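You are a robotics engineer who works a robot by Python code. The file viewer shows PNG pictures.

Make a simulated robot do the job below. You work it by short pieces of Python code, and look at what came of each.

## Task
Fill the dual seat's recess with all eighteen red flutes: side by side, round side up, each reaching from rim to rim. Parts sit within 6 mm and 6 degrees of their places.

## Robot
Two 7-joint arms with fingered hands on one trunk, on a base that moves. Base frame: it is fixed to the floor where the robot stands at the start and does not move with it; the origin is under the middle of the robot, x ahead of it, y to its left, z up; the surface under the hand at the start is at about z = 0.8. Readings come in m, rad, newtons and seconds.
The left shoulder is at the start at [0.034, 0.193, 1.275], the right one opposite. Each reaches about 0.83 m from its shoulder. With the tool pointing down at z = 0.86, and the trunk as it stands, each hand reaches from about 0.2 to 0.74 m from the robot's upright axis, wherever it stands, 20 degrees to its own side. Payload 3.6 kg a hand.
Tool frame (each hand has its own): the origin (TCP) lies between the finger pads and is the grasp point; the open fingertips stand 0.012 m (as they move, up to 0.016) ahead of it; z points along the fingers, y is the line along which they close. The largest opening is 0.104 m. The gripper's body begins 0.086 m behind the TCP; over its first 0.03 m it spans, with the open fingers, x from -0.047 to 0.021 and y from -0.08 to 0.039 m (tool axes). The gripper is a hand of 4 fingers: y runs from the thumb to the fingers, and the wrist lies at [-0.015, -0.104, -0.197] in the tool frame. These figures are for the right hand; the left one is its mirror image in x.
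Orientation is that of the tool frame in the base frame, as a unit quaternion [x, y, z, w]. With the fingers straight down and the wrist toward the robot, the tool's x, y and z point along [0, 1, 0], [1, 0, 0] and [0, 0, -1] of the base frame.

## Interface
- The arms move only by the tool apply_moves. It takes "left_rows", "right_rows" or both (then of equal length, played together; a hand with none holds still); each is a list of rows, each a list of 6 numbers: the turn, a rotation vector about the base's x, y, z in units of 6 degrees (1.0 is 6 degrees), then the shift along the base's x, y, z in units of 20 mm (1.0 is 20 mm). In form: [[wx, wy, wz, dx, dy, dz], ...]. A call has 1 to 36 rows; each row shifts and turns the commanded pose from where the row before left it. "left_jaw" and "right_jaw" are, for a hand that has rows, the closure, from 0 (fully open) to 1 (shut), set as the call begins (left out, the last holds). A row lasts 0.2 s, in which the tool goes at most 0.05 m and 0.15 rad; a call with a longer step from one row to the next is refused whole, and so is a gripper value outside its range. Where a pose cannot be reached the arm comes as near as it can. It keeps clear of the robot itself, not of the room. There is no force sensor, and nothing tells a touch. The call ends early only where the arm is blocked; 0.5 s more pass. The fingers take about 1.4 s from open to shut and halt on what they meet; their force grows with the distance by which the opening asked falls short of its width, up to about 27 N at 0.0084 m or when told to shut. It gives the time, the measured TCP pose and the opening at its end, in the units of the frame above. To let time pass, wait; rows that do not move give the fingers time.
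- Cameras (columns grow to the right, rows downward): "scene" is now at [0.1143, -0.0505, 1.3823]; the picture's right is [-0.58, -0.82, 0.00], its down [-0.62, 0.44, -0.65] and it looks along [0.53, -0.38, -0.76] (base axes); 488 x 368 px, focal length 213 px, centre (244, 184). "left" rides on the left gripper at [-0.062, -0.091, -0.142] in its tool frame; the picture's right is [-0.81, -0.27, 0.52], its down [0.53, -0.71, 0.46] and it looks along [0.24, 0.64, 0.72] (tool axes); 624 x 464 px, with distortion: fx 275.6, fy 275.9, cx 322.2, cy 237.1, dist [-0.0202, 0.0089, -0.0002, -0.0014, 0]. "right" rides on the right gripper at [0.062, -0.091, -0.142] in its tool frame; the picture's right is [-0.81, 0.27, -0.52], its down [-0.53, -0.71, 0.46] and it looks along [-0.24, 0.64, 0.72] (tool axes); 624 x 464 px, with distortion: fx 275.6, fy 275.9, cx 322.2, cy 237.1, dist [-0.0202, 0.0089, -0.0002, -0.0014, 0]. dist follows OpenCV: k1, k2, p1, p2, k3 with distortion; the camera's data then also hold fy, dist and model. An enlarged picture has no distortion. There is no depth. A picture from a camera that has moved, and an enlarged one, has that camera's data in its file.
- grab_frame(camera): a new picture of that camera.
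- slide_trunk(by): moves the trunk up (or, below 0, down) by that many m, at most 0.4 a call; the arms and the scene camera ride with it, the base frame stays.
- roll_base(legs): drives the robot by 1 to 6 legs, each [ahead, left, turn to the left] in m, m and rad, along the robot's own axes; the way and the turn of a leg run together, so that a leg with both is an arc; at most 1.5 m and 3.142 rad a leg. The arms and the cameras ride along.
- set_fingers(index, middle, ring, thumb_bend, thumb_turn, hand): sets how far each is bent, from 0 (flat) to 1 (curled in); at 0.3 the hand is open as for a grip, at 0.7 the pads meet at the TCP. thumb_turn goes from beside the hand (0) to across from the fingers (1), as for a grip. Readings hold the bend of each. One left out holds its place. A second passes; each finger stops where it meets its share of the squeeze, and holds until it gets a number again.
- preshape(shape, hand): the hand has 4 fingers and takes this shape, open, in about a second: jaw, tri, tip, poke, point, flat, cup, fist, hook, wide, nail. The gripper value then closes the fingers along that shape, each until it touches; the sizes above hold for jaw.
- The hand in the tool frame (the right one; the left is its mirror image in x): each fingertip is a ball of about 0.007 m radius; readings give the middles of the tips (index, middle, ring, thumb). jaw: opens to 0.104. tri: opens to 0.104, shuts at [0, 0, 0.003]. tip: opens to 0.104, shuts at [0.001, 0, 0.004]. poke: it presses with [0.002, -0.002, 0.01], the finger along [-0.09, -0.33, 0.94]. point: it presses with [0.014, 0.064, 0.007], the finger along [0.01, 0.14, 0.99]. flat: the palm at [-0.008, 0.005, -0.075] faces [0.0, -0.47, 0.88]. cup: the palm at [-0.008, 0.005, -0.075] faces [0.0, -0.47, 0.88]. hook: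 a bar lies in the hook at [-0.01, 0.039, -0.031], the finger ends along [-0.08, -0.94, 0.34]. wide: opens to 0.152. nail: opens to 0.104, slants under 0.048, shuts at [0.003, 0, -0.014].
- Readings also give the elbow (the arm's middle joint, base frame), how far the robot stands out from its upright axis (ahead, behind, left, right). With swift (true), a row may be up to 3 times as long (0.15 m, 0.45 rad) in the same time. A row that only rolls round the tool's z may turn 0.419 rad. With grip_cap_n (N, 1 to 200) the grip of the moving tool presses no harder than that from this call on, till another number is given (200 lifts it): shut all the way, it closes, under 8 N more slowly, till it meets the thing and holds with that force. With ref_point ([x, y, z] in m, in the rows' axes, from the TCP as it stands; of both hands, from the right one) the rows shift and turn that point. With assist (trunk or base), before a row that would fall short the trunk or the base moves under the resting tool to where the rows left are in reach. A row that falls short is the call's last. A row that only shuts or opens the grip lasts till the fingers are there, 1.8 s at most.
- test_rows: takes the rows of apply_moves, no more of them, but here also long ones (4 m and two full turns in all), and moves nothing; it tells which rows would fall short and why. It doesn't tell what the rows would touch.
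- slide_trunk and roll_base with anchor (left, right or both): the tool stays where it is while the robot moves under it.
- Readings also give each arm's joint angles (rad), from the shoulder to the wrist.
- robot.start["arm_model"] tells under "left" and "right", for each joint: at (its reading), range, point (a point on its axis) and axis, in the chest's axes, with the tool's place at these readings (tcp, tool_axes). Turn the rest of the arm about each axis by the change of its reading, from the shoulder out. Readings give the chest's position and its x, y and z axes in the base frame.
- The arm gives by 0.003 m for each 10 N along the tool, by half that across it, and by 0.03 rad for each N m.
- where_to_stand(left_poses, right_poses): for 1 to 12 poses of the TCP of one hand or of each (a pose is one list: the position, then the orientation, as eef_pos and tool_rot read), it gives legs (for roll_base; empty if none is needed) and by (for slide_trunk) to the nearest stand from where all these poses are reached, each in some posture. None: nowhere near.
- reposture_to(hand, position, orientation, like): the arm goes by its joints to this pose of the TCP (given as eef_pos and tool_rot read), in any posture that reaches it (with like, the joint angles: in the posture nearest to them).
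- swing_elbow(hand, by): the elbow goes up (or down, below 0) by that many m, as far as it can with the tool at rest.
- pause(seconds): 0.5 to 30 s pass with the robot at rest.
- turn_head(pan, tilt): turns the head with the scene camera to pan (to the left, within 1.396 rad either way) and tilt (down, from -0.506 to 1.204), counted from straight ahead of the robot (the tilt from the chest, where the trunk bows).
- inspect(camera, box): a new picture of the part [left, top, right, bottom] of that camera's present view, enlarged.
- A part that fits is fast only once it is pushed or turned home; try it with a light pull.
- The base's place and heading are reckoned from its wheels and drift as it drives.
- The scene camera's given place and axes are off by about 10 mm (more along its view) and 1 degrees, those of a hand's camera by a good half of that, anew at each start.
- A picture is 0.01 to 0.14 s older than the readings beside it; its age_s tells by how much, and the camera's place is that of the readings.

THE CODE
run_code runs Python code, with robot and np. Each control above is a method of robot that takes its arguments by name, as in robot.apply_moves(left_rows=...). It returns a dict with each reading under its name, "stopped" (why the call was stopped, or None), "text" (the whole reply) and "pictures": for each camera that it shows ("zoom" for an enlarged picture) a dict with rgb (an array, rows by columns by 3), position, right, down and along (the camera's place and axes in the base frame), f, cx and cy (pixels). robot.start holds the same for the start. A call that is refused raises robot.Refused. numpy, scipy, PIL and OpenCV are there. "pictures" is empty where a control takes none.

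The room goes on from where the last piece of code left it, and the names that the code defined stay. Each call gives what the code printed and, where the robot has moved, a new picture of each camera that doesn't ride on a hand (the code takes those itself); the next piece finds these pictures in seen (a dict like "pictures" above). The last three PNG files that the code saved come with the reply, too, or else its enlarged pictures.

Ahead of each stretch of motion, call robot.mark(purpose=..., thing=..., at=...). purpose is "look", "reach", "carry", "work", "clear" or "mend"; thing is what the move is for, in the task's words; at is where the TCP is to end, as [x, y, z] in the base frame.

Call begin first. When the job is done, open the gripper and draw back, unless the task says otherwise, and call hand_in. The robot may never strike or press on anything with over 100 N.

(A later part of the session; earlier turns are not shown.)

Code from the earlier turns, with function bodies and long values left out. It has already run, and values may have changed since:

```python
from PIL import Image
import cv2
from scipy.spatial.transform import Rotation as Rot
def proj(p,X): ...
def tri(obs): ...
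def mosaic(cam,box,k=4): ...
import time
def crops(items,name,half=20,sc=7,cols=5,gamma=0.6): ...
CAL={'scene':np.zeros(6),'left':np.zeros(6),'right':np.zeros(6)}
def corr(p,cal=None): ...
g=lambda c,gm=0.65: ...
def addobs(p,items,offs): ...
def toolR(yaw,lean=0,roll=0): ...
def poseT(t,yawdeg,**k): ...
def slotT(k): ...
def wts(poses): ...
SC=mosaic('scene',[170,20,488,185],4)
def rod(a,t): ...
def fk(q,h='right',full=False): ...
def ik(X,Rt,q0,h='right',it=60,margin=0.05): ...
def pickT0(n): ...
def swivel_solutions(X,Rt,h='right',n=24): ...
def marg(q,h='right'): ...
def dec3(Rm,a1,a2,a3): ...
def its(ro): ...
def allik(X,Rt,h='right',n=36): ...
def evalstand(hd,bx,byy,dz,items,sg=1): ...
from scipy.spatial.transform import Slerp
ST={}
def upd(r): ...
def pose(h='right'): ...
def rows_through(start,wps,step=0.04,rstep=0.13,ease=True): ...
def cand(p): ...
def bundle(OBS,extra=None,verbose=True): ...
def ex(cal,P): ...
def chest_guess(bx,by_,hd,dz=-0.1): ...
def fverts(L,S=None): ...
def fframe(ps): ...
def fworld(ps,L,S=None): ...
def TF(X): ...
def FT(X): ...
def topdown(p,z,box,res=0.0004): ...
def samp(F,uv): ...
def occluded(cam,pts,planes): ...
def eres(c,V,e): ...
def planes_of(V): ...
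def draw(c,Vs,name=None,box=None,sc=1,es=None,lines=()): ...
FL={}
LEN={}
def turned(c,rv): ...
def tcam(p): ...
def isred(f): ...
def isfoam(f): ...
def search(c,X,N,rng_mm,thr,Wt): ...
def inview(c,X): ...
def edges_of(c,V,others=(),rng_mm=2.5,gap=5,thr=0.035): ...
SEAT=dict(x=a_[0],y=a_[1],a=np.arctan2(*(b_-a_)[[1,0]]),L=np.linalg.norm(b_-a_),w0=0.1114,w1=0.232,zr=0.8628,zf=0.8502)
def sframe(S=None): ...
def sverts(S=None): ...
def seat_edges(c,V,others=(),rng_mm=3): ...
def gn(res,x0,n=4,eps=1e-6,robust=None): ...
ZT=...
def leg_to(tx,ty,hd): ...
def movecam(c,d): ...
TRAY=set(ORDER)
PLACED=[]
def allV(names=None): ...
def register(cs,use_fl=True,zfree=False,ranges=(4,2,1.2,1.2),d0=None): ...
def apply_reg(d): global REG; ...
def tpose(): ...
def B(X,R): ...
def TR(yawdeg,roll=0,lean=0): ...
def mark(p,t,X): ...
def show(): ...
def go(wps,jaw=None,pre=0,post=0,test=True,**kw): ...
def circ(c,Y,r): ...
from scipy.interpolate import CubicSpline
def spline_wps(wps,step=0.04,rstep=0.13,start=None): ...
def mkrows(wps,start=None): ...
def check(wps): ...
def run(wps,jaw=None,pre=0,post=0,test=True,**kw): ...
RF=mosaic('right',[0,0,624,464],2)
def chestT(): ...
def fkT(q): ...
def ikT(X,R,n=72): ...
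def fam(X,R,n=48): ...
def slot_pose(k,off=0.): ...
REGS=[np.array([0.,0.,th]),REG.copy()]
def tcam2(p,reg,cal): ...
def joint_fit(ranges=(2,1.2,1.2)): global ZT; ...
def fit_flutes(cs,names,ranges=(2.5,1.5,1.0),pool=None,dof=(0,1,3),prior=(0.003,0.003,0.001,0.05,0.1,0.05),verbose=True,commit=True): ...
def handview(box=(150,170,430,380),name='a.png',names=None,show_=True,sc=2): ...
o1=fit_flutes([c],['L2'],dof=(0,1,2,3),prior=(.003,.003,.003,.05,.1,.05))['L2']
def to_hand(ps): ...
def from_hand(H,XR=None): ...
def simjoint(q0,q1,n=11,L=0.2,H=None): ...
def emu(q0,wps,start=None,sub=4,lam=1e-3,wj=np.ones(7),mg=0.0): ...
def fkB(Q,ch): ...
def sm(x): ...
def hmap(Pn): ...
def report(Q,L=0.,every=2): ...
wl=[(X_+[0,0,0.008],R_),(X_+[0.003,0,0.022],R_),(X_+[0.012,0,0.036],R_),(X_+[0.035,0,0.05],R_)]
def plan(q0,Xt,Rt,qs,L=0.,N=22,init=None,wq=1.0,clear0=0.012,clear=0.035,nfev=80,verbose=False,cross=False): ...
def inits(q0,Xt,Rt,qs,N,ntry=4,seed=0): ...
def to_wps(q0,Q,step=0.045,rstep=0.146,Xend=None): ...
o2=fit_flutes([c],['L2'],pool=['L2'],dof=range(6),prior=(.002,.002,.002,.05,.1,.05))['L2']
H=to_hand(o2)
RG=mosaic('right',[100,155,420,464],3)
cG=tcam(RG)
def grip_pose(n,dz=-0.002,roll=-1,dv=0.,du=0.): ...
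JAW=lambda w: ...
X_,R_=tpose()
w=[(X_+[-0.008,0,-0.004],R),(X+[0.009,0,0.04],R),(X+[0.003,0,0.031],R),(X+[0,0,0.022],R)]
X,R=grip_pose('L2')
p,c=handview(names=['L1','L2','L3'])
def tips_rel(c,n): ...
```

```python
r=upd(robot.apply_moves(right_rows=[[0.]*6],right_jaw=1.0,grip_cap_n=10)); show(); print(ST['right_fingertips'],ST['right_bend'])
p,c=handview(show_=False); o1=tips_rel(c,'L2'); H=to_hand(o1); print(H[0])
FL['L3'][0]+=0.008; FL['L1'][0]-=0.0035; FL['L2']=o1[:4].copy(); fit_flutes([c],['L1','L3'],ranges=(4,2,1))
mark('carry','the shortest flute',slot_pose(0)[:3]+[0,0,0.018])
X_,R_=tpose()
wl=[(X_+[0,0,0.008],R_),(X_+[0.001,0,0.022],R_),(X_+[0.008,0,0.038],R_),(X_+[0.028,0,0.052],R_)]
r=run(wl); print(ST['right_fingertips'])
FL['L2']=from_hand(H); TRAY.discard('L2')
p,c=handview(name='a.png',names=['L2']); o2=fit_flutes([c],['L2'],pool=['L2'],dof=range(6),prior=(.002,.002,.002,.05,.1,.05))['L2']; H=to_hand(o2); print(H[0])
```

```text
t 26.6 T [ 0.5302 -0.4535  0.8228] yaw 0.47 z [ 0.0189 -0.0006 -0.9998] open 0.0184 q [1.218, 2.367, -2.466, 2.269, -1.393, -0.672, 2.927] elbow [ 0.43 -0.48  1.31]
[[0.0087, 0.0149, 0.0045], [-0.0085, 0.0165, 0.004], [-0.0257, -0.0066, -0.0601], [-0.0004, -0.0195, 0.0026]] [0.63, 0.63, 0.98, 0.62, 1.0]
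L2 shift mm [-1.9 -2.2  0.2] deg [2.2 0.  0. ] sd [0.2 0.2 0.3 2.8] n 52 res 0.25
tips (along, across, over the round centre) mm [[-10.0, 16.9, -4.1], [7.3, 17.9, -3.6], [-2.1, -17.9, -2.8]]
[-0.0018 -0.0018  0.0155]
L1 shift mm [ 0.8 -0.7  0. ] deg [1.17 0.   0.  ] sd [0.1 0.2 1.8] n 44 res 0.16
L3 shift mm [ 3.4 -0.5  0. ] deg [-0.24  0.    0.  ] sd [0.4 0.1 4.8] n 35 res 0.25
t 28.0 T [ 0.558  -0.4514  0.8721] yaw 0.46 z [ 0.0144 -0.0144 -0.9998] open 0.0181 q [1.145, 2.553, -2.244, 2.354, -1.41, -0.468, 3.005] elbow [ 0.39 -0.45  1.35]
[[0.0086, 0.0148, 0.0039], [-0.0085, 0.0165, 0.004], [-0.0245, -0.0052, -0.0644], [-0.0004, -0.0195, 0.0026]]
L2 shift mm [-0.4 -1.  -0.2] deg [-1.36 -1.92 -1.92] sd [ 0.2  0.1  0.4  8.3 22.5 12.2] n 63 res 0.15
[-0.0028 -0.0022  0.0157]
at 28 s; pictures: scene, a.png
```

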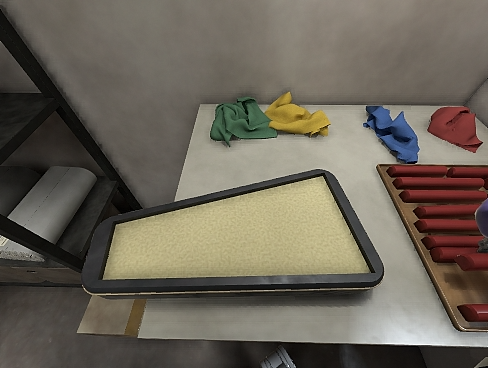

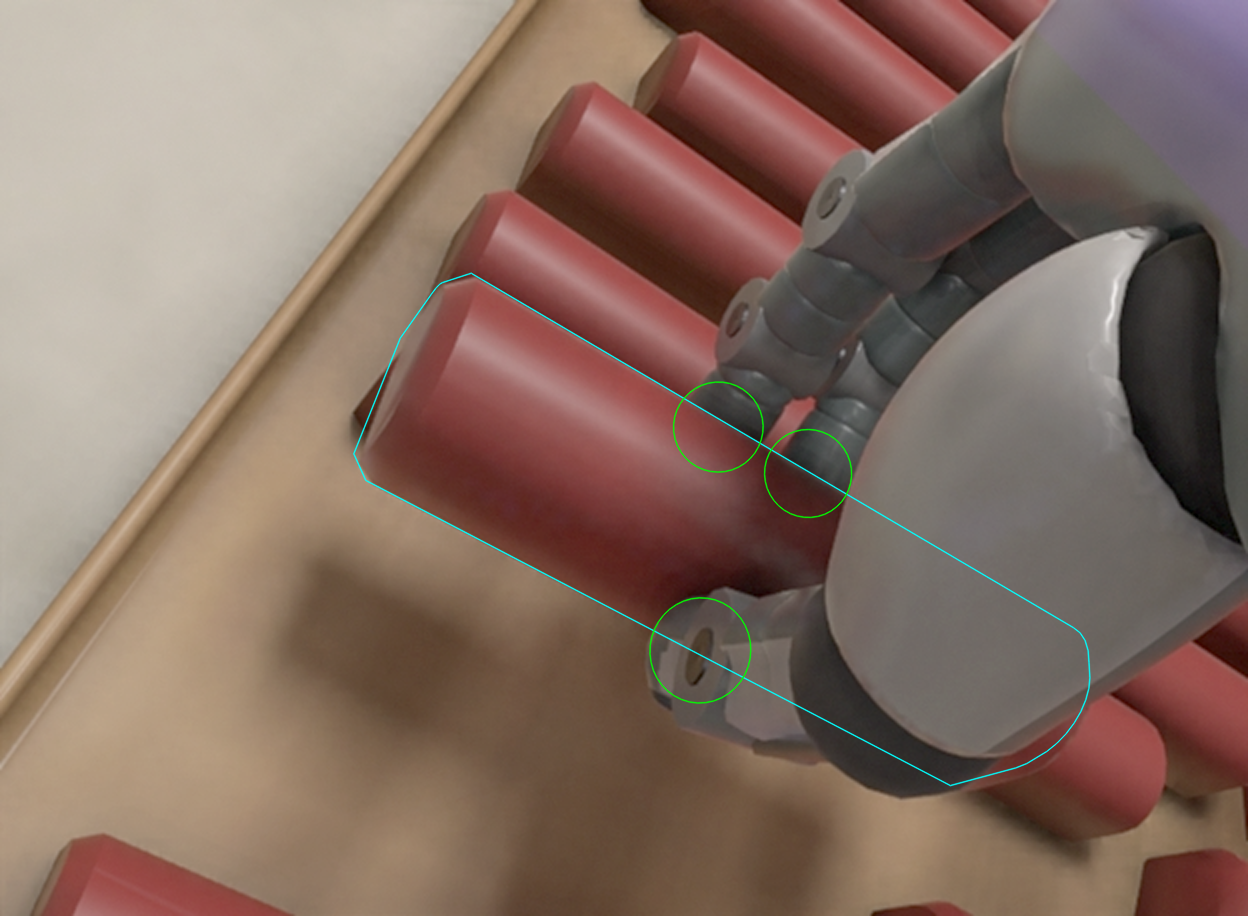

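```python
H=to_hand(np.r_[o2[:4],0,0])
def tool_for(ps,H):
    o,Rf=fframe(np.r_[ps,0,0][:6]); R=Rf@H[1].T; return o-R@H[0],R
def best_posture(X,R,branch=None,near=None):
    s,d=ikT(X,R,90); s=[q for q,e in s if q[2]<0.3 and (branch is None or branch(q))]
    if not s: return None
    return max(s,key=lambda q:min(marg(q).min(),0.45)-(0.05*np.linalg.norm(q-near) if near is not None else 0))
brA=lambda q:q[5]>0 and q[4]<0 and abs(q[6])<1.5
def plan_best(q0,Xt,Rt,qs_list,L,N=26,ntry=3,wq=2.0,**kw):
    out=[]
    for qs in qs_list:
        if qs is None: continue
        for ini in inits(q0,Xt,Rt,qs,N,ntry): out.append(plan(q0,Xt,Rt,qs,L=L,N=N,cross=True,init=ini,wq=wq,**kw))
    out.sort(key=lambda a:a[3]); print('plan costs',[round(float(a[3]),1) for a in out]); return out
sp=slot_pose(0,0.022); Xp_,Rp_=tool_for(sp,H); Xh=Xp_+[0,0,0.028]; Rh=Rp_
qs=best_posture(Xh,Rh,brA); print(Xh,qs,marg(qs).min())
q0=np.array(ST['right_joint angles']); q0[6]=min(q0[6],3.0)
pl=plan_best(q0,Xh,Rh,[qs],LEN['L2'],N=30); Q=pl[0][0]
wps,Qr=to_wps(q0,Q); print(len(wps))
Qe,err=emu(q0,wps); print(err.max(),np.abs(Qe-Qr).max(1).round(2)); report(Qe,0.115,3)
print(check(wps[:36]))
```

```text
[0.5775 0.2061 0.8951] [ 2.1918 -0.2112 -2.0291  1.1715 -1.1296  1.8325  0.1558] 0.17458882168692025
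plan costs [10.2, 10.2, 10.2, 10.3, 10.3, 13.1]
36
9.942223474804073e-05 [0.   0.   0.   0.01 0.02 0.01 0.01 0.01 0.01 0.01 0.01 0.01 0.01 0.01
 0.01 0.01 0.01 0.01 0.01 0.01 0.01 0.01 0.01 0.01 0.01 0.01 0.01 0.01
 0.01 0.01 0.   0.   0.   0.   0.   0.  ]
0 [ 0.58  -0.439  0.877] yaw 5 z [-0.01 -0.04 -1.  ] clr 0.012 q [ 1.07  2.52 -2.12  2.38 -1.28 -0.44  2.89] el [ 0.42 -0.45  1.36]
3 [ 0.665 -0.367  0.894] yaw 28 z [-0.08 -0.07 -0.99] clr 0.03 q [ 1.02  2.42 -1.62  2.35 -1.24 -0.05  2.88] el [ 0.46 -0.45  1.35]
6 [ 0.683 -0.296  0.923] yaw 50 z [ 0.02  0.05 -1.  ] clr 0.034 q [ 1.64  2.4  -1.67  2.34 -1.08  0.47  2.41] el [ 0.39 -0.5   1.25]
9 [ 0.676 -0.236  0.926] yaw 72 z [ 0.05  0.23 -0.97] clr 0.036 q [ 1.96  2.31 -1.82  2.28 -0.88  0.72  1.98] el [ 0.41 -0.51  1.18]
12 [ 0.668 -0.178  0.924] yaw -264 z [-0.04  0.36 -0.93] clr 0.035 q [ 2.14  2.09 -1.96  2.17 -0.74  0.92  1.69] el [ 0.47 -0.51  1.15]
15 [ 0.66  -0.122  0.925] yaw -240 z [-0.17  0.35 -0.92] clr 0.035 q [ 2.21  1.75 -2.04  2.06 -0.64  1.07  1.51] el [ 0.57 -0.47  1.15]
18 [ 0.651 -0.068  0.927] yaw -215 z [-0.24  0.23 -0.94] clr 0.035 q [ 2.22  1.39 -2.04  1.95 -0.62  1.19  1.39] el [ 0.66 -0.4   1.17]
21 [ 0.64  -0.016  0.928] yaw -191 z [-0.22  0.1  -0.97] clr 0.035 q [ 2.22  1.03 -2.    1.84 -0.65  1.32  1.3 ] el [ 0.71 -0.3   1.18]
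24 [0.627 0.036 0.928] yaw -167 z [-0.15  0.02 -0.99] clr 0.035 q [ 2.22  0.71 -1.96  1.72 -0.72  1.47  1.17] el [ 0.73 -0.21  1.19]
27 [0.614 0.086 0.927] yaw -143 z [-0.07 -0.01 -1.  ] clr 0.035 q [ 2.21  0.42 -1.93  1.58 -0.81  1.62  0.98] el [ 0.72 -0.11  1.2 ]
30 [0.599 0.135 0.92 ] yaw -118 z [-0.02 -0.   -1.  ] clr 0.028 q [ 2.2   0.16 -1.92  1.43 -0.94  1.75  0.72] el [ 0.68 -0.04  1.2 ]
33 [0.585 0.182 0.908] yaw -94 z [-0.  0. -1.] clr 0.017 q [ 2.17 -0.07 -1.93  1.28 -1.1   1.85  0.39] el [0.64 0.02 1.19]
35 [0.577 0.206 0.896] yaw -81 z [-0.01 -0.02 -1.  ] clr 0.005 q [ 2.15 -0.19 -1.96  1.17 -1.2   1.88  0.18] el [0.61 0.04 1.18]
every row is in reach
at 28 s; pictures: scene
```

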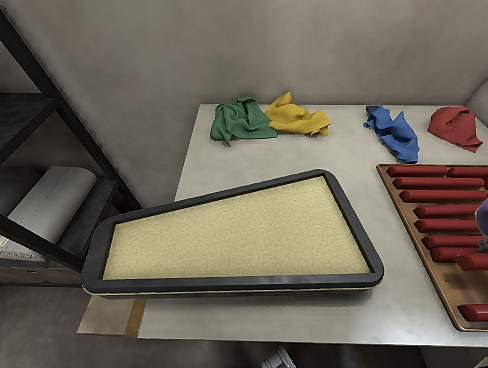

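```python
r=run(wps); print(Qe[-1],ST['right_fingertips'])
FL['L2']=from_hand(H)
RH=mosaic('right',[0,0,624,464],2); cH=tcam(RH)
print(register([cH],use_fl=False,zfree=True))
fit_flutes([cH],['L2'],pool=['L2'],dof=range(6),prior=(.002,.002,.002,.05,.05,.05))
draw(cH,list(allV(['L2']).values()),'a.png',lines=[sverts()[[0,1,2,3,0]]]);
LH=mosaic('left',[330,0,540,230],4); cL=tcam(LH); draw(cL,list(allV(['L2']).values()),'b.png',lines=[sverts()[[0,1,2,3,0]]]);
```

```text
t 35.6 T [0.5782 0.2052 0.8987] yaw -81.03 z [ 0.0024 -0.016  -0.9999] open 0.0178 q [2.059, -0.159, -1.82, 1.19, -1.335, 1.984, 0.232] elbow [0.62 0.04 1.16]
[ 2.1492 -0.1905 -1.9609  1.1734 -1.196   1.8805  0.1782] [[0.0086, 0.0148, 0.0039], [-0.0085, 0.0165, 0.004], [-0.0253, -0.0042, -0.065], [-0.0004, -0.0195, 0.0026]]
(array([-0.0022, -0.0033,  0.0004, -0.0022]), array([0.0001, 0.0003, 0.0001, 0.0003]), 213, np.float64(0.17351130062769923))
L2 shift mm [0.9 0.7 0.6] deg [ 1.54  0.17 -1.69] sd [ 0.1  0.4  0.5  8.9 26.3 13.4] n 52 res 0.21
at 36 s; pictures: scene, a.png, b.png
```

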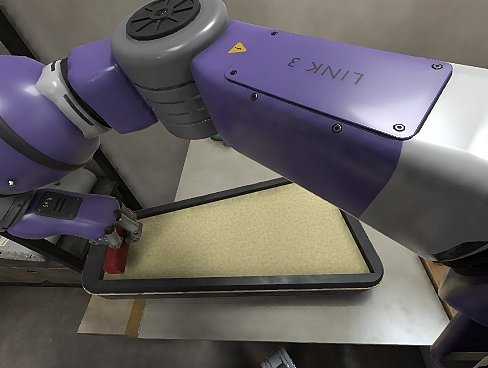

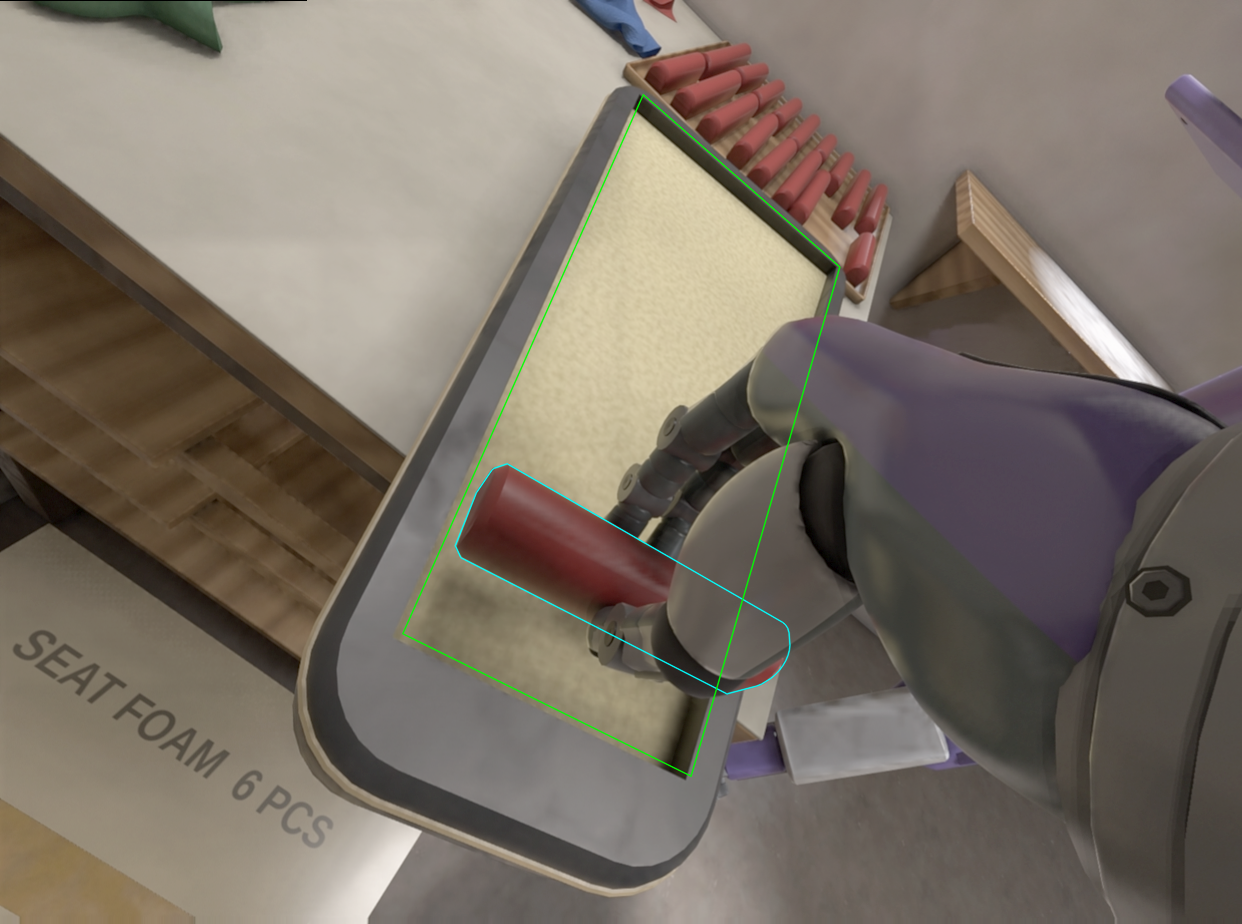

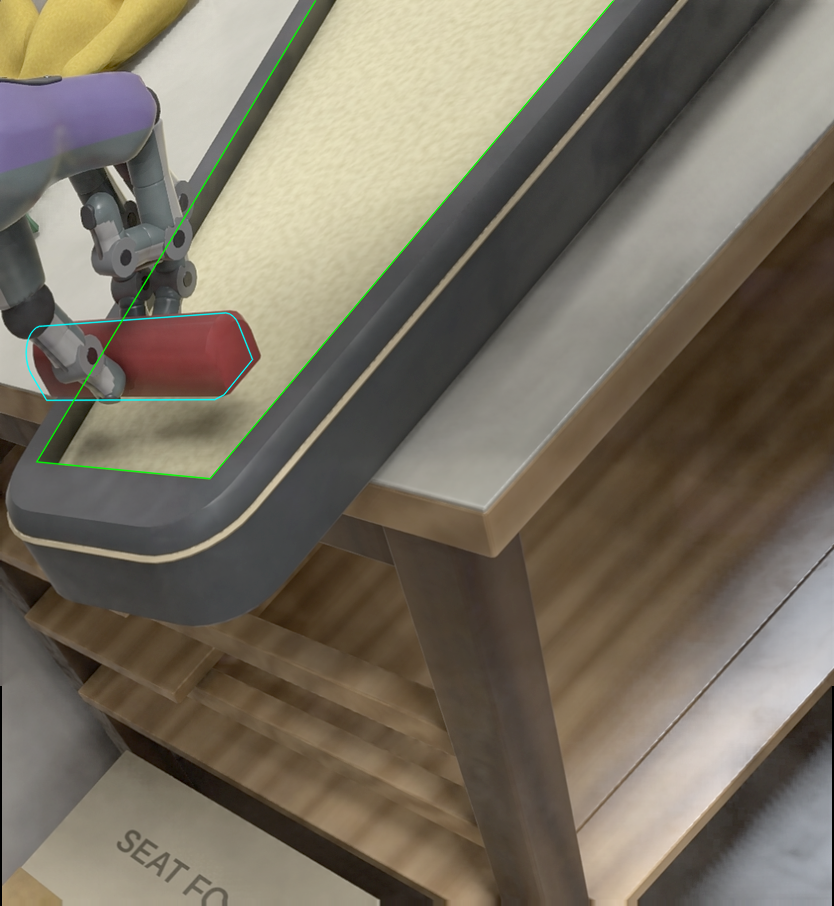

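```python
def move6(c,d,o):
    Rr=Rot.from_rotvec(d[3:]).as_matrix(); q=dict(c)
    q.update(position=Rr@(c['position']-o)+o+d[:3],right=Rr@c['right'],down=Rr@c['down'],along=Rr@c['along']); return q
def reg6(c,o,hide=(),marks=(),ranges=(5,2.5,1.3,1.3),sig=None,verbose=True,d0=None):
    """lay a camera onto the recess (and resting flutes), best near the point o"""
    sig=np.array(sig or ([.003]*3+[.005]*3 if c['cam']=='right' else [.0015,.0015,.0006,.0015,.0015,.002])); d=np.zeros(6) if d0 is None else np.array(d0); SV=sverts()
    Vs=allV(set(hide)|set(marks)|set(PLACED)); PL={n:planes_of(V) for n,V in Vs.items()}; m=0; r_=np.zeros(1)
    for rg_ in ranges:
        c2=move6(c,d,o); E=[]; e=seat_edges(c2,SV,list(PL.values()),rg_)
        if e: E.append((SV,e))
        for n in marks:
            e=edges_of(c2,Vs[n],[PL[k] for k in PL if k!=n],rg_,gap=8)
            if e: E.append((Vs[n],e))
        if not E: break
        for V,e in E:
            Xe=V[e['I']]*(1-e['T'])+V[e['J']]*e['T']; e['w']=e['w']/np.sqrt(1+(np.linalg.norm(Xe-o,axis=1)/0.2)**2)
        m=sum(len(e['I']) for _,e in E)
        d,sd,r_=gn(lambda x:np.concatenate([eres(move6(c,x,o),V,e) for V,e in E]+[2*x/sig]),d,n=2,robust=m)
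    if verbose: print(c['cam'],'reg mm/mrad',np.round(d*1000,1),'n',m,'res',round(float(np.median(abs(r_[:max(m,1)]))),2))
    q=move6(c,d,o); q['d']=d; return q
def boxfor(cam,pts,pad=12):
    p=robot.grab_frame(camera=cam)['pictures'][cam]; p['cam']=cam; c=tcam(p); H_,W_=p['rgb'].shape[:2]
    pts=np.array(pts); Y=pts-c['position']; ok=(Y@c['along'])>0.45*np.linalg.norm(Y,axis=1)
    if not ok.any(): return None
    uv=proj(c,pts[ok]); b=[max(0,uv[:,0].min()-pad),max(0,uv[:,1].min()-pad),min(W_,uv[:,0].max()+pad),min(H_,uv[:,1].max()+pad)]
    return b if b[2]-b[0]>30 and b[3]-b[1]>30 else None
def seatpts():
    V=sverts(); return np.concatenate([np.linspace(V[i],V[(i+1)%4],12) for i in range(4)])
def seat_views(n=None,cams=('right','scene','left'),marks=(),o=None):
    o=FL[n][:3] if o is None else o; cs=[]
    for cam in cams:
        b=boxfor(cam,np.r_[seatpts(),fworld(FL[n],LEN[n])] if n else seatpts())
        if b is None: continue
        p=mosaic(cam,b,{'right':2,'scene':4,'left':3}[cam]); cs.append(reg6(tcam(p),o,hide=[n] if n else [],marks=marks if cam=='right' else ()))
    return cs
def panel(cs,names,o,name='a.png',half=0.085,size=520):
    ims=[]; X_,R_=tpose()
    for c in cs:
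        u,v=proj(c,o)[0]; hp=half*c['f']/((o-c['position'])@c['along']); sc=size/(2*hp)
        M=np.array([[sc,0,size/2-u*sc],[0,sc,size/2-v*sc]]); im=cv2.warpAffine(g(c['rgb']),M,(size,size),flags=cv2.INTER_CUBIC)
        tr=lambda uv:((uv@M[:,:2].T+M[:,2])*16).astype(np.int32)
        for V in allV(names).values():
            if ((V-c['position'])@c['along']).min()>0.03: cv2.polylines(im,[tr(cv2.convexHull(proj(c,V).astype(np.float32))[:,0])],True,(0,255,255),1,cv2.LINE_AA,4)
        sp_=seatpts(); sp_=sp_[(sp_-c['position'])@c['along']>0.05]
        for q in tr(proj(c,sp_)): cv2.circle(im,tuple(map(int,q)),24,(0,255,0),-1,cv2.LINE_AA,4)
        ims.append(im)
    Image.fromarray(np.concatenate(ims,1)).save(name)
def in_seat(ps,k):
    """offset toward the wide end, across, height (mm); turn, roll, pitch (deg) against slot k"""
    o,d,n=sframe(); s=slot_pose(k); e=np.array(ps[:3])-s[:3]; ps=np.r_[ps,0,0]
    return np.round([e@d*1000,e@n*1000,e[2]*1000,np.degrees((ps[3]-s[3]+np.pi)%(2*np.pi)-np.pi),np.degrees(ps[4]),np.degrees(ps[5])],1)
cs=seat_views('L2'); FL['L2'][:3]+=cs[0]['d'][:3]
for c in cs: fit_flutes([c],['L2'],pool=['L2'],dof=(0,1,2,3),prior=(.003,.003,.002,.05,.05,.05),commit=False)
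fit_flutes(cs,['L2'],pool=['L2'],dof=range(6),prior=(.003,.003,.003,.05,.05,.05)); print(in_seat(FL['L2'],0))
panel(cs,['L2'],FL['L2'][:3])
```

```text
right reg mm/mrad [-1.8 -2.6 -0.2 -1.8 -0.9 -2. ] n 220 res 0.08
scene reg mm/mrad [ 0.1 -0.1  0.   0.1 -0.1  0. ] n 317 res 0.04
left reg mm/mrad [-0.  -0.1 -0.1 -0.5  0.4  0.5] n 205 res 0.07
L2 shift mm [-0.  -0.1 -0.1] deg [-0.15  0.    0.  ] sd [0.1 0.2 0.3 3.5] n 50 res 0.28
L2 shift mm [ 0.5  1.5 -2.8] deg [-0.04  0.    0.  ] sd [0.3 0.6 1.  4.7] n 50 res 0.23
L2 shift mm [-1.8  0.6  0.8] deg [-0.06  0.    0.  ] sd [0.8 0.5 0.6 2.8] n 62 res 0.3
L2 shift mm [-0.1  0.4 -0.1] deg [-0.04 -1.86  0.26] sd [0.1 0.1 0.1 1.9 8.5 2.5] n 156 res 0.22
[24.4 -0.5 31.7  1.4 -1.6 -0.6]
at 36 s; pictures: a.png
```

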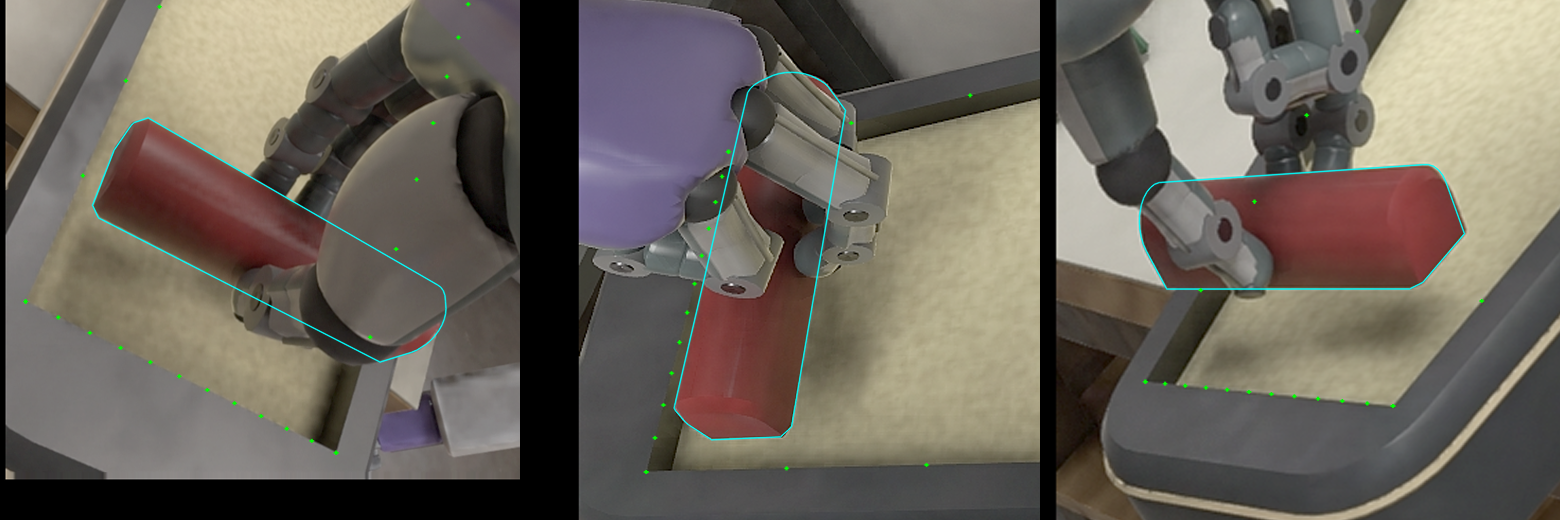

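```python
def carry_to(n,ps_target,level=0.7):
    """tool pose that takes the held flute n (measured, FL[n]) to ps_target"""
    cur=np.r_[FL[n],0,0][:6].copy(); cur[4:]*=level; o,Rf=fframe(cur); o2,Rf2=fframe(np.r_[ps_target,0,0][:6]); D=Rf2@Rf.T; X_,R_=tpose()
    return o2+D@(X_-o),D@R_
tg=slot_pose(0,0.023); tg[2]+=0.0005
X,R=carry_to('L2',tg); X_,R_=tpose(); print(X-X_)
w=[(X+[0,0,0.02],R),(X+[0,0,0.01],R),(X+[0,0,0.003],R),(X,R)]
print(emu(ST['right_joint angles'],w,start=tpose())[0])
r=run(w)
FL['L2']=tg.copy(); cs=seat_views('L2')
fit_flutes(cs,['L2'],pool=['L2'],dof=range(6),ranges=(4,2,1.2),prior=(.003,.003,.003,.05,.05,.05)); print(in_seat(FL['L2'],0))
panel(cs,['L2'],FL['L2'][:3])
```

```text
[ 0.0001  0.0016 -0.0312]
[[ 2.0333 -0.1926 -1.841   1.1214 -1.343   1.9873  0.2269]
 [ 2.0154 -0.198  -1.8536  1.1086 -1.3554  1.9734  0.2203]
 [ 2.0028 -0.202  -1.8623  1.0988 -1.3641  1.9637  0.2153]
 [ 1.9974 -0.2038 -1.8661  1.0944 -1.3678  1.9596  0.2131]]
t 36.6 T [0.5783 0.2055 0.8673] yaw -82.06 z [ 0.0107 -0.0323 -0.9994] open 0.0178 q [1.967, -0.183, -1.812, 1.117, -1.422, 1.995, 0.225] elbow [0.61 0.04 1.13]
right reg mm/mrad [-0.5 -3.2 -0.4 -1.6 -2.2  0.5] n 245 res 0.07
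scene reg mm/mrad [ 0.2 -0.2  0.   0.1 -0.1  0.1] n 245 res 0.05
left reg mm/mrad [ 0.  -0.1 -0.1 -0.4  0.5  0.5] n 183 res 0.07
L2 shift mm [ 0.6 -0.6 -0.3] deg [-0.45 -1.03 -0.28] sd [ 0.1  0.2  0.1  2.4 13.   3.5] n 109 res 0.2
[23.7  0.5  0.2 -0.4 -1.  -0.3]
at 37 s; pictures: scene, a.png
```

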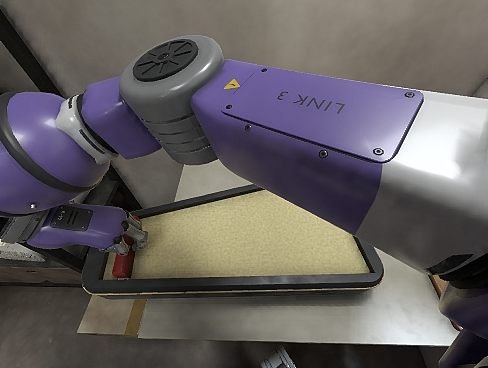

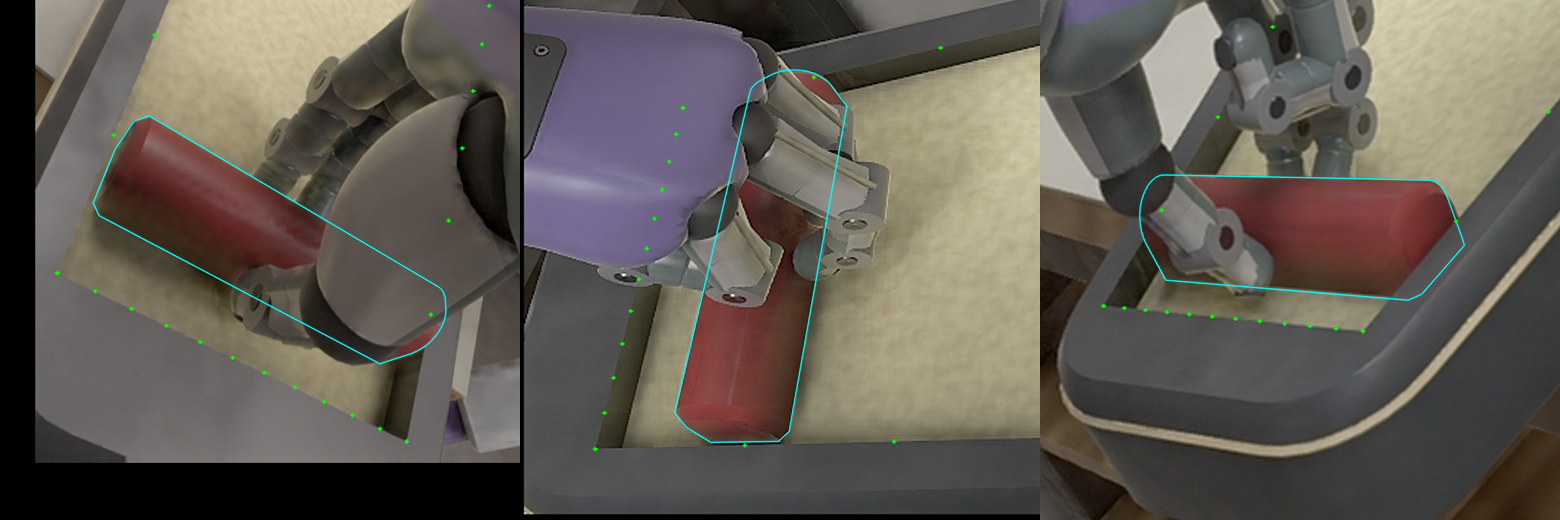

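```python
PUSH={1:dict(dist=0.0206,yaw=0.),-1:dict(dist=0.0206,yaw=0.)}
def push_path(k,d,side,off,roll=32,hz=0.016,across=0.,opening=0.028):
    """side 1: the fingers are on the wide side and push; -1: the thumb does. d: true minus read position"""
    X_,R_=tpose(); o,ds,ns=sframe(); pt=np.array([0,side*(opening/2+0.0075)-0.0003,0.0033])
    P0=X_+R_@pt; s=slot_pose(k,off); P1=s[:3]+ds*PUSH[side]['dist']+ns*across+[0,0,hz]-d
    R1=TR(np.degrees(SEAT['a'])+(0 if side>0 else 180)+PUSH[side]['yaw'],side*roll); sl=Slerp([0,1],Rot.from_matrix([R_,R1]))
    tot=(P0-P1)@ds; out=[]
    for fr,adv in ((0.15,0),(0.39,0.001),(0.62,0.004),(0.84,0.009),(1,0.015),(1,tot-0.003),(1,tot)):
        adv=min(adv,tot); Pp=P0+(P1-P0+tot*ds)*fr-ds*adv; R=sl(fr).as_matrix(); out.append((Pp-R@pt,R,0.049))
    return out
mark('work','the shortest flute',slot_pose(0)[:3]+[0,0,0.03])
w=push_path(0,cs[0]['d'][:3],1,0.005)
print(emu(ST['right_joint angles'],w,start=tpose())[0][-1])
r=run(w,jaw=JAW(0.028),pre=2); print(ST['right_fingertips'])
FL['L2']=slot_pose(0,0.005); cs=seat_views('L2')
fit_flutes(cs,['L2'],pool=['L2'],dof=(0,1,3),ranges=(6,3,2,1.2),prior=(.005,.005,.003,.05,.05,.05)); print(in_seat(FL['L2'],0))
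def tips_true(cs):
    X_,R_=tpose(); tips=np.array(ST['right_fingertips'])[[0,1,3]]@R_.T+X_+cs[0]['d'][:3]; return tips
o,ds,ns=sframe(); t_=tips_true(cs)-FL['L2'][:3]; print(np.c_[t_@ds,t_@ns,t_[:,2]]*1000)
panel(cs,['L2'],FL['L2'][:3])
```

```text
[ 1.98    0.1993 -1.6714  1.7249 -1.6371  1.5483  0.3997]
t 39.6 T [0.5734 0.223  0.8816] yaw -80.36 z [-0.088   0.5207 -0.8492] open 0.026 q [1.97, 0.202, -1.658, 1.726, -1.646, 1.564, 0.401] elbow [ 0.69 -0.05  1.13]
[[0.0085, 0.0219, 0.0052], [-0.0084, 0.0226, 0.0039], [-0.0242, -0.0069, -0.0561], [0.0002, -0.022, 0.0036]]
right reg mm/mrad [ 0.1  0.  -0.2 -0.3  0.1 -0.8] n 112 res 0.07
scene reg mm/mrad [ 0.  -0.1  0.   0.1 -0.1 -0. ] n 389 res 0.04
left reg mm/mrad [-0.1 -0.4 -0.1 -0.4  0.2  0.5] n 161 res 0.05
L2 shift mm [-0.7  2.4  0. ] deg [1.13 0.   0.  ] sd [0.1 0.  1.3] n 104 res 0.53
[ 2.5 -0.3  0.   1.1  0.   0. ]
[[ 20.0518  10.751   13.9111]
 [ 21.2839  -6.1531  14.6356]
 [-16.4056   2.5423  38.4495]]
at 40 s; pictures: scene, a.png
```

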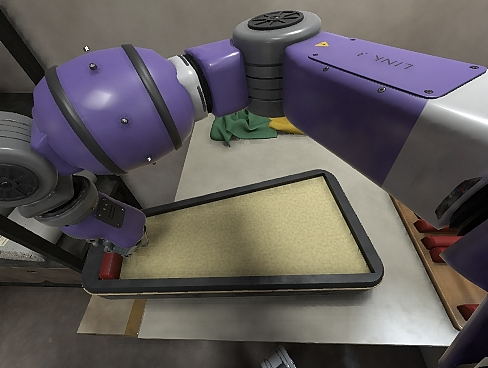

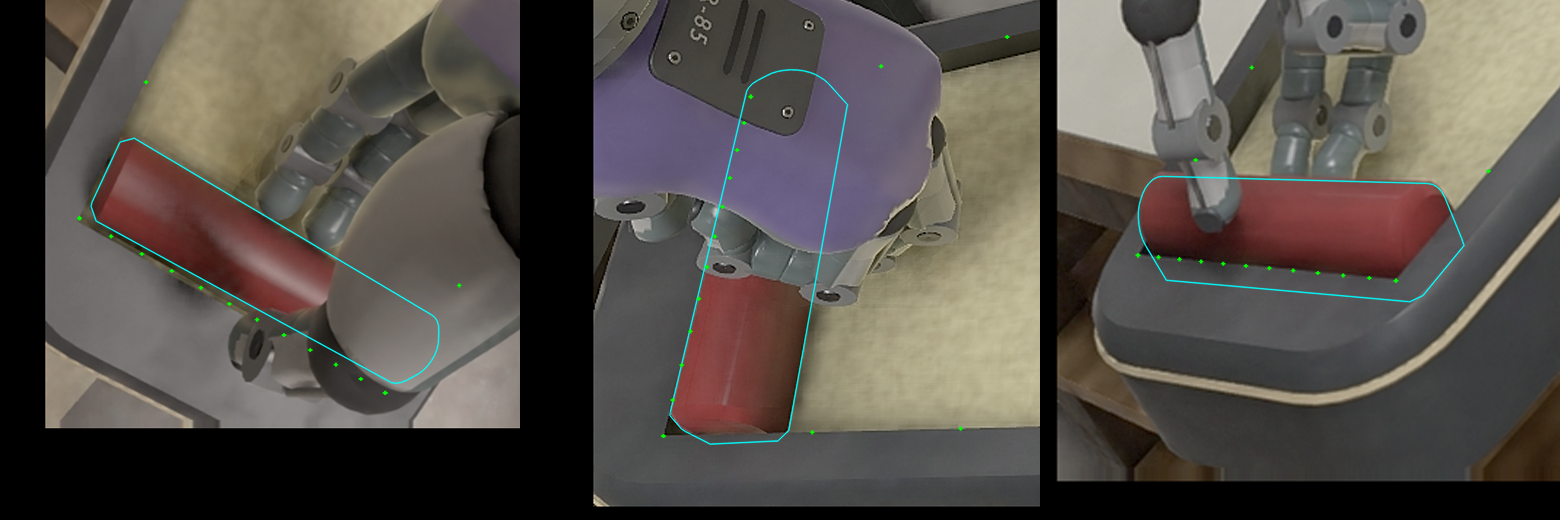

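```python
def rim_hidden(cam,X):
    o,d,n=sframe(); zr=SEAT['zr']+0.0008; low=X[:,2]<zr
    s0=(X-o)@d; ins=(s0>-0.01)&(s0<SEAT['L']+0.01)&(np.abs((X-o)@n)<0.13)&(X[:,2]>0.845)
    t=np.clip((zr-X[:,2])/(cam[2]-X[:,2]),0,1); Y=X+t[:,None]*(cam-X); s=(Y-o)@d; v=np.abs((Y-o)@n)
    return low&ins&((s<0.001)|(s>SEAT['L']-0.001)|(v>(SEAT['w0']+(SEAT['w1']-SEAT['w0'])*s/SEAT['L'])/2-0.001))
_inview=inview
def edges_of(c,V,others=(),rng_mm=2.5,gap=5,thr=0.035):
    if ((V-c['position'])@c['along']).min()<0.03: return None
    uv=proj(c,V); hull=cv2.convexHull(uv.astype(np.float32),returnPoints=False)[:,0]; cen=uv[hull].mean(0)
    I=[];J=[];T=[];N=[];Wt=[]
    for i,j in zip(hull,np.roll(hull,-1)):
        e=uv[j]-uv[i]; l=np.linalg.norm(e)
        if l<0.8 or l>5000: continue
        n=np.array([e[1],-e[0]])/l
        if n@(uv[i]-cen)<0: n=-n
        m=int(min(40,max(1,round(l/gap))))
        for t in (np.arange(m)+.5)/m: I.append(i);J.append(j);T.append(t);N.append(n);Wt.append(min(1,l/m/gap)**.5)
    if len(I)<3: return None
    I,J,T,N,Wt=map(np.array,(I,J,T,N,Wt)); X=V[I]*(1-T[:,None])+V[J]*T[:,None]; ok=inview(c,X)&~rim_hidden(c['position'],X)
    for pl in others: ok&=~occluded(c['position'],X,pl)
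    if ok.sum()<3: return None
    I,J,T,N,Wt,X=[a[ok] for a in (I,J,T,N,Wt,X)]
    Tg,pk,w,sc=search(c,X,N,rng_mm,thr,Wt)
    ok=pk&isred(samp(c['lin'],(Tg-3*N)[:,None])[:,0])&isred(samp(c['lin'],(Tg-6*N)[:,None])[:,0])
    if ok.sum()<3: return None
    return dict(I=I[ok],J=J[ok],T=T[ok,None],N=N[ok],Tg=Tg[ok],w=w[ok],sc=sc[ok])
fit_flutes(cs,['L2'],pool=['L2'],dof=(0,1,3),ranges=(2,1.2),prior=(.005,.005,.003,.05,.05,.05)); e=in_seat(FL['L2'],0); print(e)
X_,R_=tpose(); o,ds,ns=sframe()
push=X_-ds*(e[0]/1000+0.0005)
w_ret=[(push,R_),(push,R_),(push+ds*0.005+[0,0,0.004],R_),(push+ds*0.014+[0,0,0.022],R_)]
print(check(w_ret))
cF=tcam(RF); cS=tcam2(SC,REGS[0],CAL['scene'])
ims=[g(topdown(c_,z,[0.44,0.50,-0.52,-0.37],0.0003)) for z in (0.807,0.811,0.815) for c_ in (cF,cS)]
Image.fromarray(np.concatenate([np.concatenate(ims[i:i+2],1) for i in (0,2,4)],0)).save('a.png')
for ro in (0,10,20):
    X,R=grip_pose('L1',roll=ro); print(ro,X); fam(X,R,24)
```

```text
L2 shift mm [-0.1 -0.   0. ] deg [0. 0. 0.] sd [0.1 0.  1.2] n 98 res 0.44
[ 2.5 -0.4  0.   1.1  0.   0. ]
every row is in reach
0 [ 0.4853 -0.4578  0.8234]
d 0.315
    [-0.97  1.8  -1.1   2.24  1.97  1.76  0.05] m 0.18 elbow [ 0.63 -0.43  1.16]
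    [ 0.11  1.79 -2.02  2.24  1.87  1.53 -0.03] m 0.27 elbow [ 0.6  -0.45  1.21]
    [ 0.72  1.94 -2.48  2.24  1.78  1.29 -0.09] m 0.08 elbow [ 0.55 -0.47  1.26]
10 [ 0.4858 -0.4578  0.8233]
d 0.305
    [-1.09  1.97 -1.05  2.28 -1.13 -1.66 -2.95] m 0.05 elbow [ 0.67 -0.39  1.15]
    [ 1.16  2.41 -2.44  2.28 -1.44 -0.48  2.96] m 0.04 elbow [ 0.42 -0.47  1.33]
    [-1.09  1.97 -1.05  2.28  2.02  1.66  0.19] m 0.06 elbow [ 0.67 -0.39  1.15]
    [-0.48  1.9  -1.5   2.28  1.93  1.43  0.1 ] m 0.24 elbow [ 0.64 -0.41  1.21]
    [ 0.18  1.95 -1.99  2.28  1.85  1.2   0.02] m 0.24 elbow [ 0.6  -0.44  1.26]
    [ 0.64  2.07 -2.28  2.28  1.79  0.96 -0.05] m 0.24 elbow [ 0.55 -0.45  1.29]
    [ 0.94  2.24 -2.41  2.28  1.74  0.72 -0.11] m 0.16 elbow [ 0.49 -0.47  1.32]
    [ 1.16  2.41 -2.44  2.28  1.7   0.48 -0.18] m 0.12 elbow [ 0.42 -0.47  1.33]
20 [ 0.4863 -0.4578  0.823 ]
d 0.303
    [-0.77  2.06 -1.27  2.29 -1.2  -1.34 -2.88] m 0.13 elbow [ 0.68 -0.37  1.19]
    [-0.27  2.03 -1.59  2.29 -1.26 -1.1  -2.96] m 0.04 elbow [ 0.65 -0.4   1.25]
    [ 1.18  2.45 -2.29  2.29 -1.08 -0.16  2.69] m 0.11 elbow [ 0.41 -0.47  1.33]
    [-0.77  2.06 -1.27  2.29  1.95  1.34  0.27] m 0.23 elbow [ 0.68 -0.37  1.19]
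    [-0.27  2.03 -1.59  2.29  1.88  1.11  0.18] m 0.23 elbow [ 0.65 -0.4   1.25]
    [ 0.23  2.07 -1.91  2.29  1.84  0.87  0.09] m 0.23 elbow [ 0.6  -0.42  1.29]
    [ 0.63  2.17 -2.13  2.29  1.82  0.63  0.  ] m 0.23 elbow [ 0.54 -0.44  1.32]
    [ 1.18  2.45 -2.29  2.29  2.06  0.16 -0.45] m 0.11 elbow [ 0.41 -0.47  1.33]
    [ 0.93  2.3  -2.24  2.29  1.83  0.39 -0.12] m 0.23 elbow [ 0.48 -0.46  1.33]
at 40 s; pictures: scene, a.png
```

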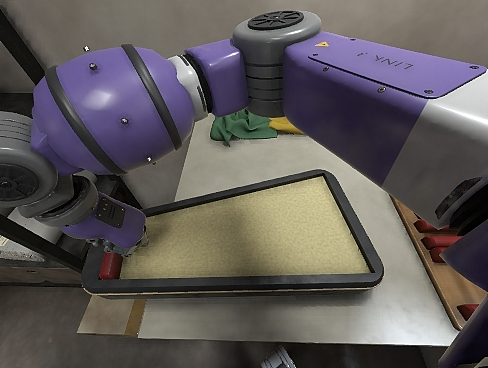

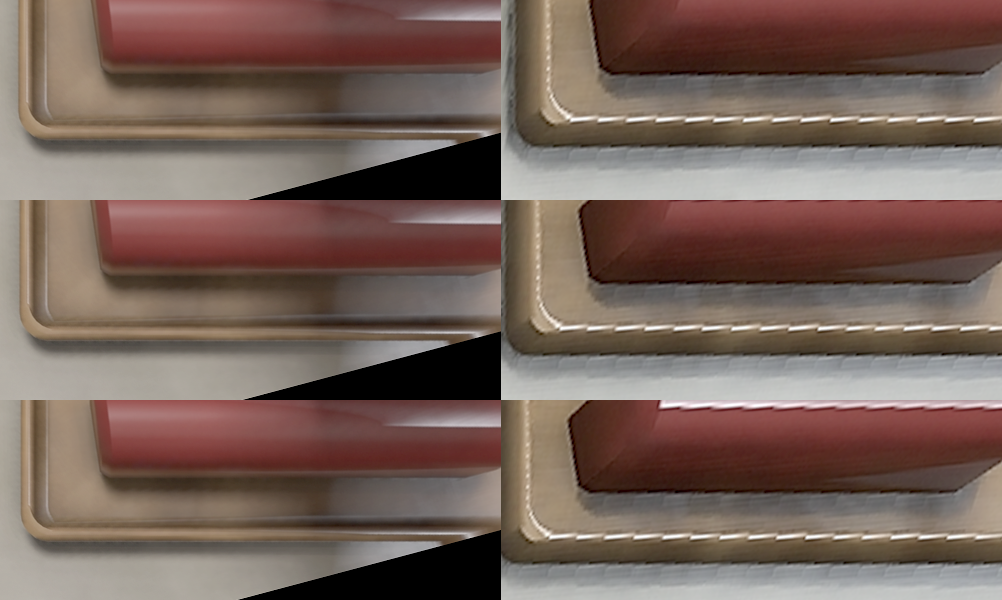

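```python
def families(X,R):
    """best posture of each wrist winding"""
    s,d=ikT(X,R,90); F={}
    for q,e in s:
        if q[2]>0.6 or e[1]<-0.66 or e[2]<1.03: continue
        key=(int(np.sign(q[5])),int(np.round((q[4]+q[6]-1.5)/(2*np.pi))),int(np.sign(q[4])) )
        sc=min(marg(q).min(),0.4)+0.3*min(abs(q[5]),0.7)
        if key not in F or sc>F[key][0]: F[key]=(sc,q)
    return {k:v[1] for k,v in F.items()}
q_after=emu(ST['right_joint angles'],w_ret,start=tpose())[0][-1]
Xg,Rg=grip_pose('L1',dz=-0.001,roll=6); Xh=Xg+[0,0,0.03]
Hn=(np.array([0,-0.002,0.0175]),H[1]); 
def H_of(n,Xg,Rg):
    o,Rf=fframe(np.r_[FL[n][:2],ZT,FL[n][3],0,0]); return Rg.T@(o-Xg),Rg.T@Rf
Xp_,Rp_=tool_for(slot_pose(1,0.023),H_of('L1',Xg,Rg)); qsP=best_posture(Xp_+[0,0,0.035],Rp_,brA); print(qsP)
PLACED=['L2']; t0=time.time(); OPT={}
for key,qs in families(Xh,Rg).items():
    print(key,qs.round(2),round(marg(qs).min(),2))
    a=plan_best(q_after,Xh,Rg,[qs],0,N=26,ntry=2,clear0=0.003)[0]
    b=plan_best(a[0][-1],Xp_+[0,0,0.035],Rp_,[qsP],LEN['L1'],N=26,ntry=2,clear0=0.003)[0]
    OPT[key]=(a,b); print('  end',a[0][-1].round(2),'rows',len(to_wps(q_after,a[0])[0]),len(to_wps(a[0][-1],b[0])[0]),time.time()-t0)
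```

```text
[ 2.3003 -0.0547 -2.0338  1.4914 -1.1226  1.6524  0.2624]
(1, 0, 1) [-0.92  1.93 -1.27  2.31  1.92  1.74  0.15] 0.2
plan costs [16.1, 16.2, 18.2, 18.2]
plan costs [18.5, 18.6, 20.1, 33.8]
  end [-0.74  1.92 -1.41  2.31  1.9   1.68  0.13] rows 40 46 17.235470294952393
(-1, -1, -1) [-1.08  1.95 -1.16  2.31 -1.19 -1.81 -2.97] 0.03
plan costs [21.5, 22.4, 26.4, 26.5]
plan costs [28.0, 28.0, 33.2, 73.6]
  end [-1.04  1.95 -1.19  2.31 -1.2  -1.79 -2.97] rows 52 62 41.535529136657715
at 40 s; pictures: none, as the robot has not moved
```

```python
t0=time.time(); OPT={}
for ro,qs in ((10,[1.16,2.45,-2.4,2.3,-1.44,-0.45,2.95]),(10,[0.64,2.1,-2.2,2.3,1.79,0.96,-0.05])):
    Xg,Rg=grip_pose('L1',dz=-0.0015,roll=ro); Xh=Xg+[0.002,0,0.026]
    Xp_,Rp_=tool_for(slot_pose(1,0.023),H_of('L1',Xg,Rg)); qsP=best_posture(Xp_+[0,0,0.035],Rp_,brA)
    a=plan_best(q_after,Xh,Rg,[qs],0,N=26,ntry=2,clear0=0.002,wq=0.3)[0]
    b=plan_best(a[0][-1],Xp_+[0,0,0.035],Rp_,[qsP],LEN['L1'],N=26,ntry=2,clear0=-0.012,wq=1)[0]
    OPT[qs[4]]=(a,b); print('  end',a[0][-1].round(2),'rows',len(to_wps(q_after,a[0])[0]),len(to_wps(a[0][-1],b[0])[0]),time.time()-t0)
    report(a[0],0,3)
```

```text
plan costs [12.0, 12.0, 12.0, 12.0]
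plan costs [9.8, 9.8, 9.8, 9.8]
  end [ 1.13  2.53 -2.37  2.34 -1.47 -0.39  2.98] rows 35 36 20.36297345161438
0 [0.579 0.192 0.906] yaw -92 z [-0.    0.47 -0.88] clr 0.023 q [ 2.    0.26 -1.62  1.79 -1.54  1.63  0.6 ] el [ 0.7  -0.07  1.15]
3 [0.595 0.118 0.913] yaw -127 z [ 0.13  0.26 -0.96] clr 0.037 q [ 1.98  0.44 -1.58  1.85 -1.31  1.66  1.1 ] el [ 0.72 -0.12  1.14]
6 [0.611 0.037 0.915] yaw -161 z [ 0.08  0.09 -0.99] clr 0.038 q [ 1.93  0.77 -1.55  1.96 -1.14  1.54  1.45] el [ 0.73 -0.22  1.13]
9 [ 0.628 -0.045  0.914] yaw -195 z [-0.03  0.06 -1.  ] clr 0.037 q [ 1.85  1.21 -1.53  2.1  -1.03  1.33  1.63] el [ 0.69 -0.35  1.14]
12 [ 0.641 -0.128  0.914] yaw -230 z [-0.06  0.11 -0.99] clr 0.038 q [ 1.78  1.69 -1.56  2.21 -0.92  1.08  1.7 ] el [ 0.59 -0.46  1.17]
15 [ 0.651 -0.211  0.914] yaw -264 z [-0.02  0.09 -1.  ] clr 0.038 q [ 1.74  2.11 -1.63  2.29 -0.91  0.84  1.86] el [ 0.47 -0.5   1.21]
18 [ 0.654 -0.291  0.904] yaw 63 z [-0.06 -0.05 -1.  ] clr 0.051 q [ 1.53  2.34 -1.63  2.35 -1.07  0.55  2.27] el [ 0.42 -0.5   1.27]
21 [ 0.627 -0.369  0.88 ] yaw 35 z [-0.18 -0.15 -0.97] clr 0.032 q [ 1.08  2.42 -1.66  2.37 -1.32  0.13  2.81] el [ 0.45 -0.46  1.34]
24 [ 0.533 -0.438  0.858] yaw 11 z [-0.2  -0.08 -0.98] clr 0.011 q [ 1.01  2.48 -2.13  2.38 -1.33 -0.31  2.85] el [ 0.43 -0.44  1.36]
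25 [ 0.488 -0.456  0.849] yaw 1 z [-0.17 -0.02 -0.98] clr 0.001 q [ 1.13  2.53 -2.37  2.34 -1.47 -0.39  2.98] el [ 0.4  -0.45  1.35]
plan costs [11.5, 11.6, 11.6, 11.6]
plan costs [11.7, 11.7, 12.3, 13.2]
  end [ 1.01  2.43 -2.37  2.32  1.61  0.53 -0.05] rows 38 37 38.86958360671997
0 [0.565 0.203 0.904] yaw -91 z [ 0.01  0.48 -0.87] clr 0.014 q [ 2.    0.21 -1.63  1.79 -1.56  1.63  0.63] el [ 0.69 -0.05  1.15]
3 [0.528 0.169 0.912] yaw -121 z [ 0.14  0.29 -0.94] clr 0.036 q [ 1.97  0.18 -1.58  1.79 -1.36  1.66  1.19] el [ 0.69 -0.04  1.14]
6 [0.494 0.124 0.917] yaw -149 z [ 0.04  0.11 -0.99] clr 0.041 q [ 1.89  0.32 -1.52  1.89 -1.18  1.52  1.61] el [ 0.7  -0.09  1.11]
9 [0.469 0.071 0.916] yaw -176 z [-0.23  0.07 -0.97] clr 0.053 q [ 1.71  0.64 -1.45  2.09 -1.05  1.26  1.81] el [ 0.72 -0.19  1.08]
12 [0.456 0.002 0.906] yaw -202 z [-0.48  0.26 -0.84] clr 0.059 q [ 1.37  1.12 -1.38  2.3  -0.85  0.94  1.59] el [ 0.68 -0.35  1.07]
15 [ 0.452 -0.092  0.896] yaw -228 z [-0.47  0.51 -0.72] clr 0.052 q [ 0.97  1.64 -1.48  2.38 -0.26  0.78  0.75] el [ 0.6  -0.45  1.16]
18 [ 0.457 -0.204  0.893] yaw -265 z [-0.14  0.6  -0.79] clr 0.048 q [ 0.94  2.02 -2.08  2.35  0.34  0.96 -0.03] el [ 0.53 -0.47  1.26]
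21 [ 0.472 -0.315  0.886] yaw 54 z [ 0.03  0.31 -0.95] clr 0.032 q [ 0.95  2.28 -2.41  2.33  0.75  0.97 -0.09] el [ 0.47 -0.46  1.33]
24 [ 0.486 -0.422  0.859] yaw 14 z [-0.11  0.03 -0.99] clr 0.011 q [ 0.98  2.42 -2.4   2.34  1.34  0.65 -0.  ] el [ 0.44 -0.45  1.35]
25 [ 0.488 -0.458  0.85 ] yaw 2 z [-0.17 -0.   -0.98] clr 0.002 q [ 1.01  2.43 -2.37  2.32  1.61  0.53 -0.05] el [ 0.44 -0.45  1.35]
at 40 s; pictures: none, as the robot has not moved
```

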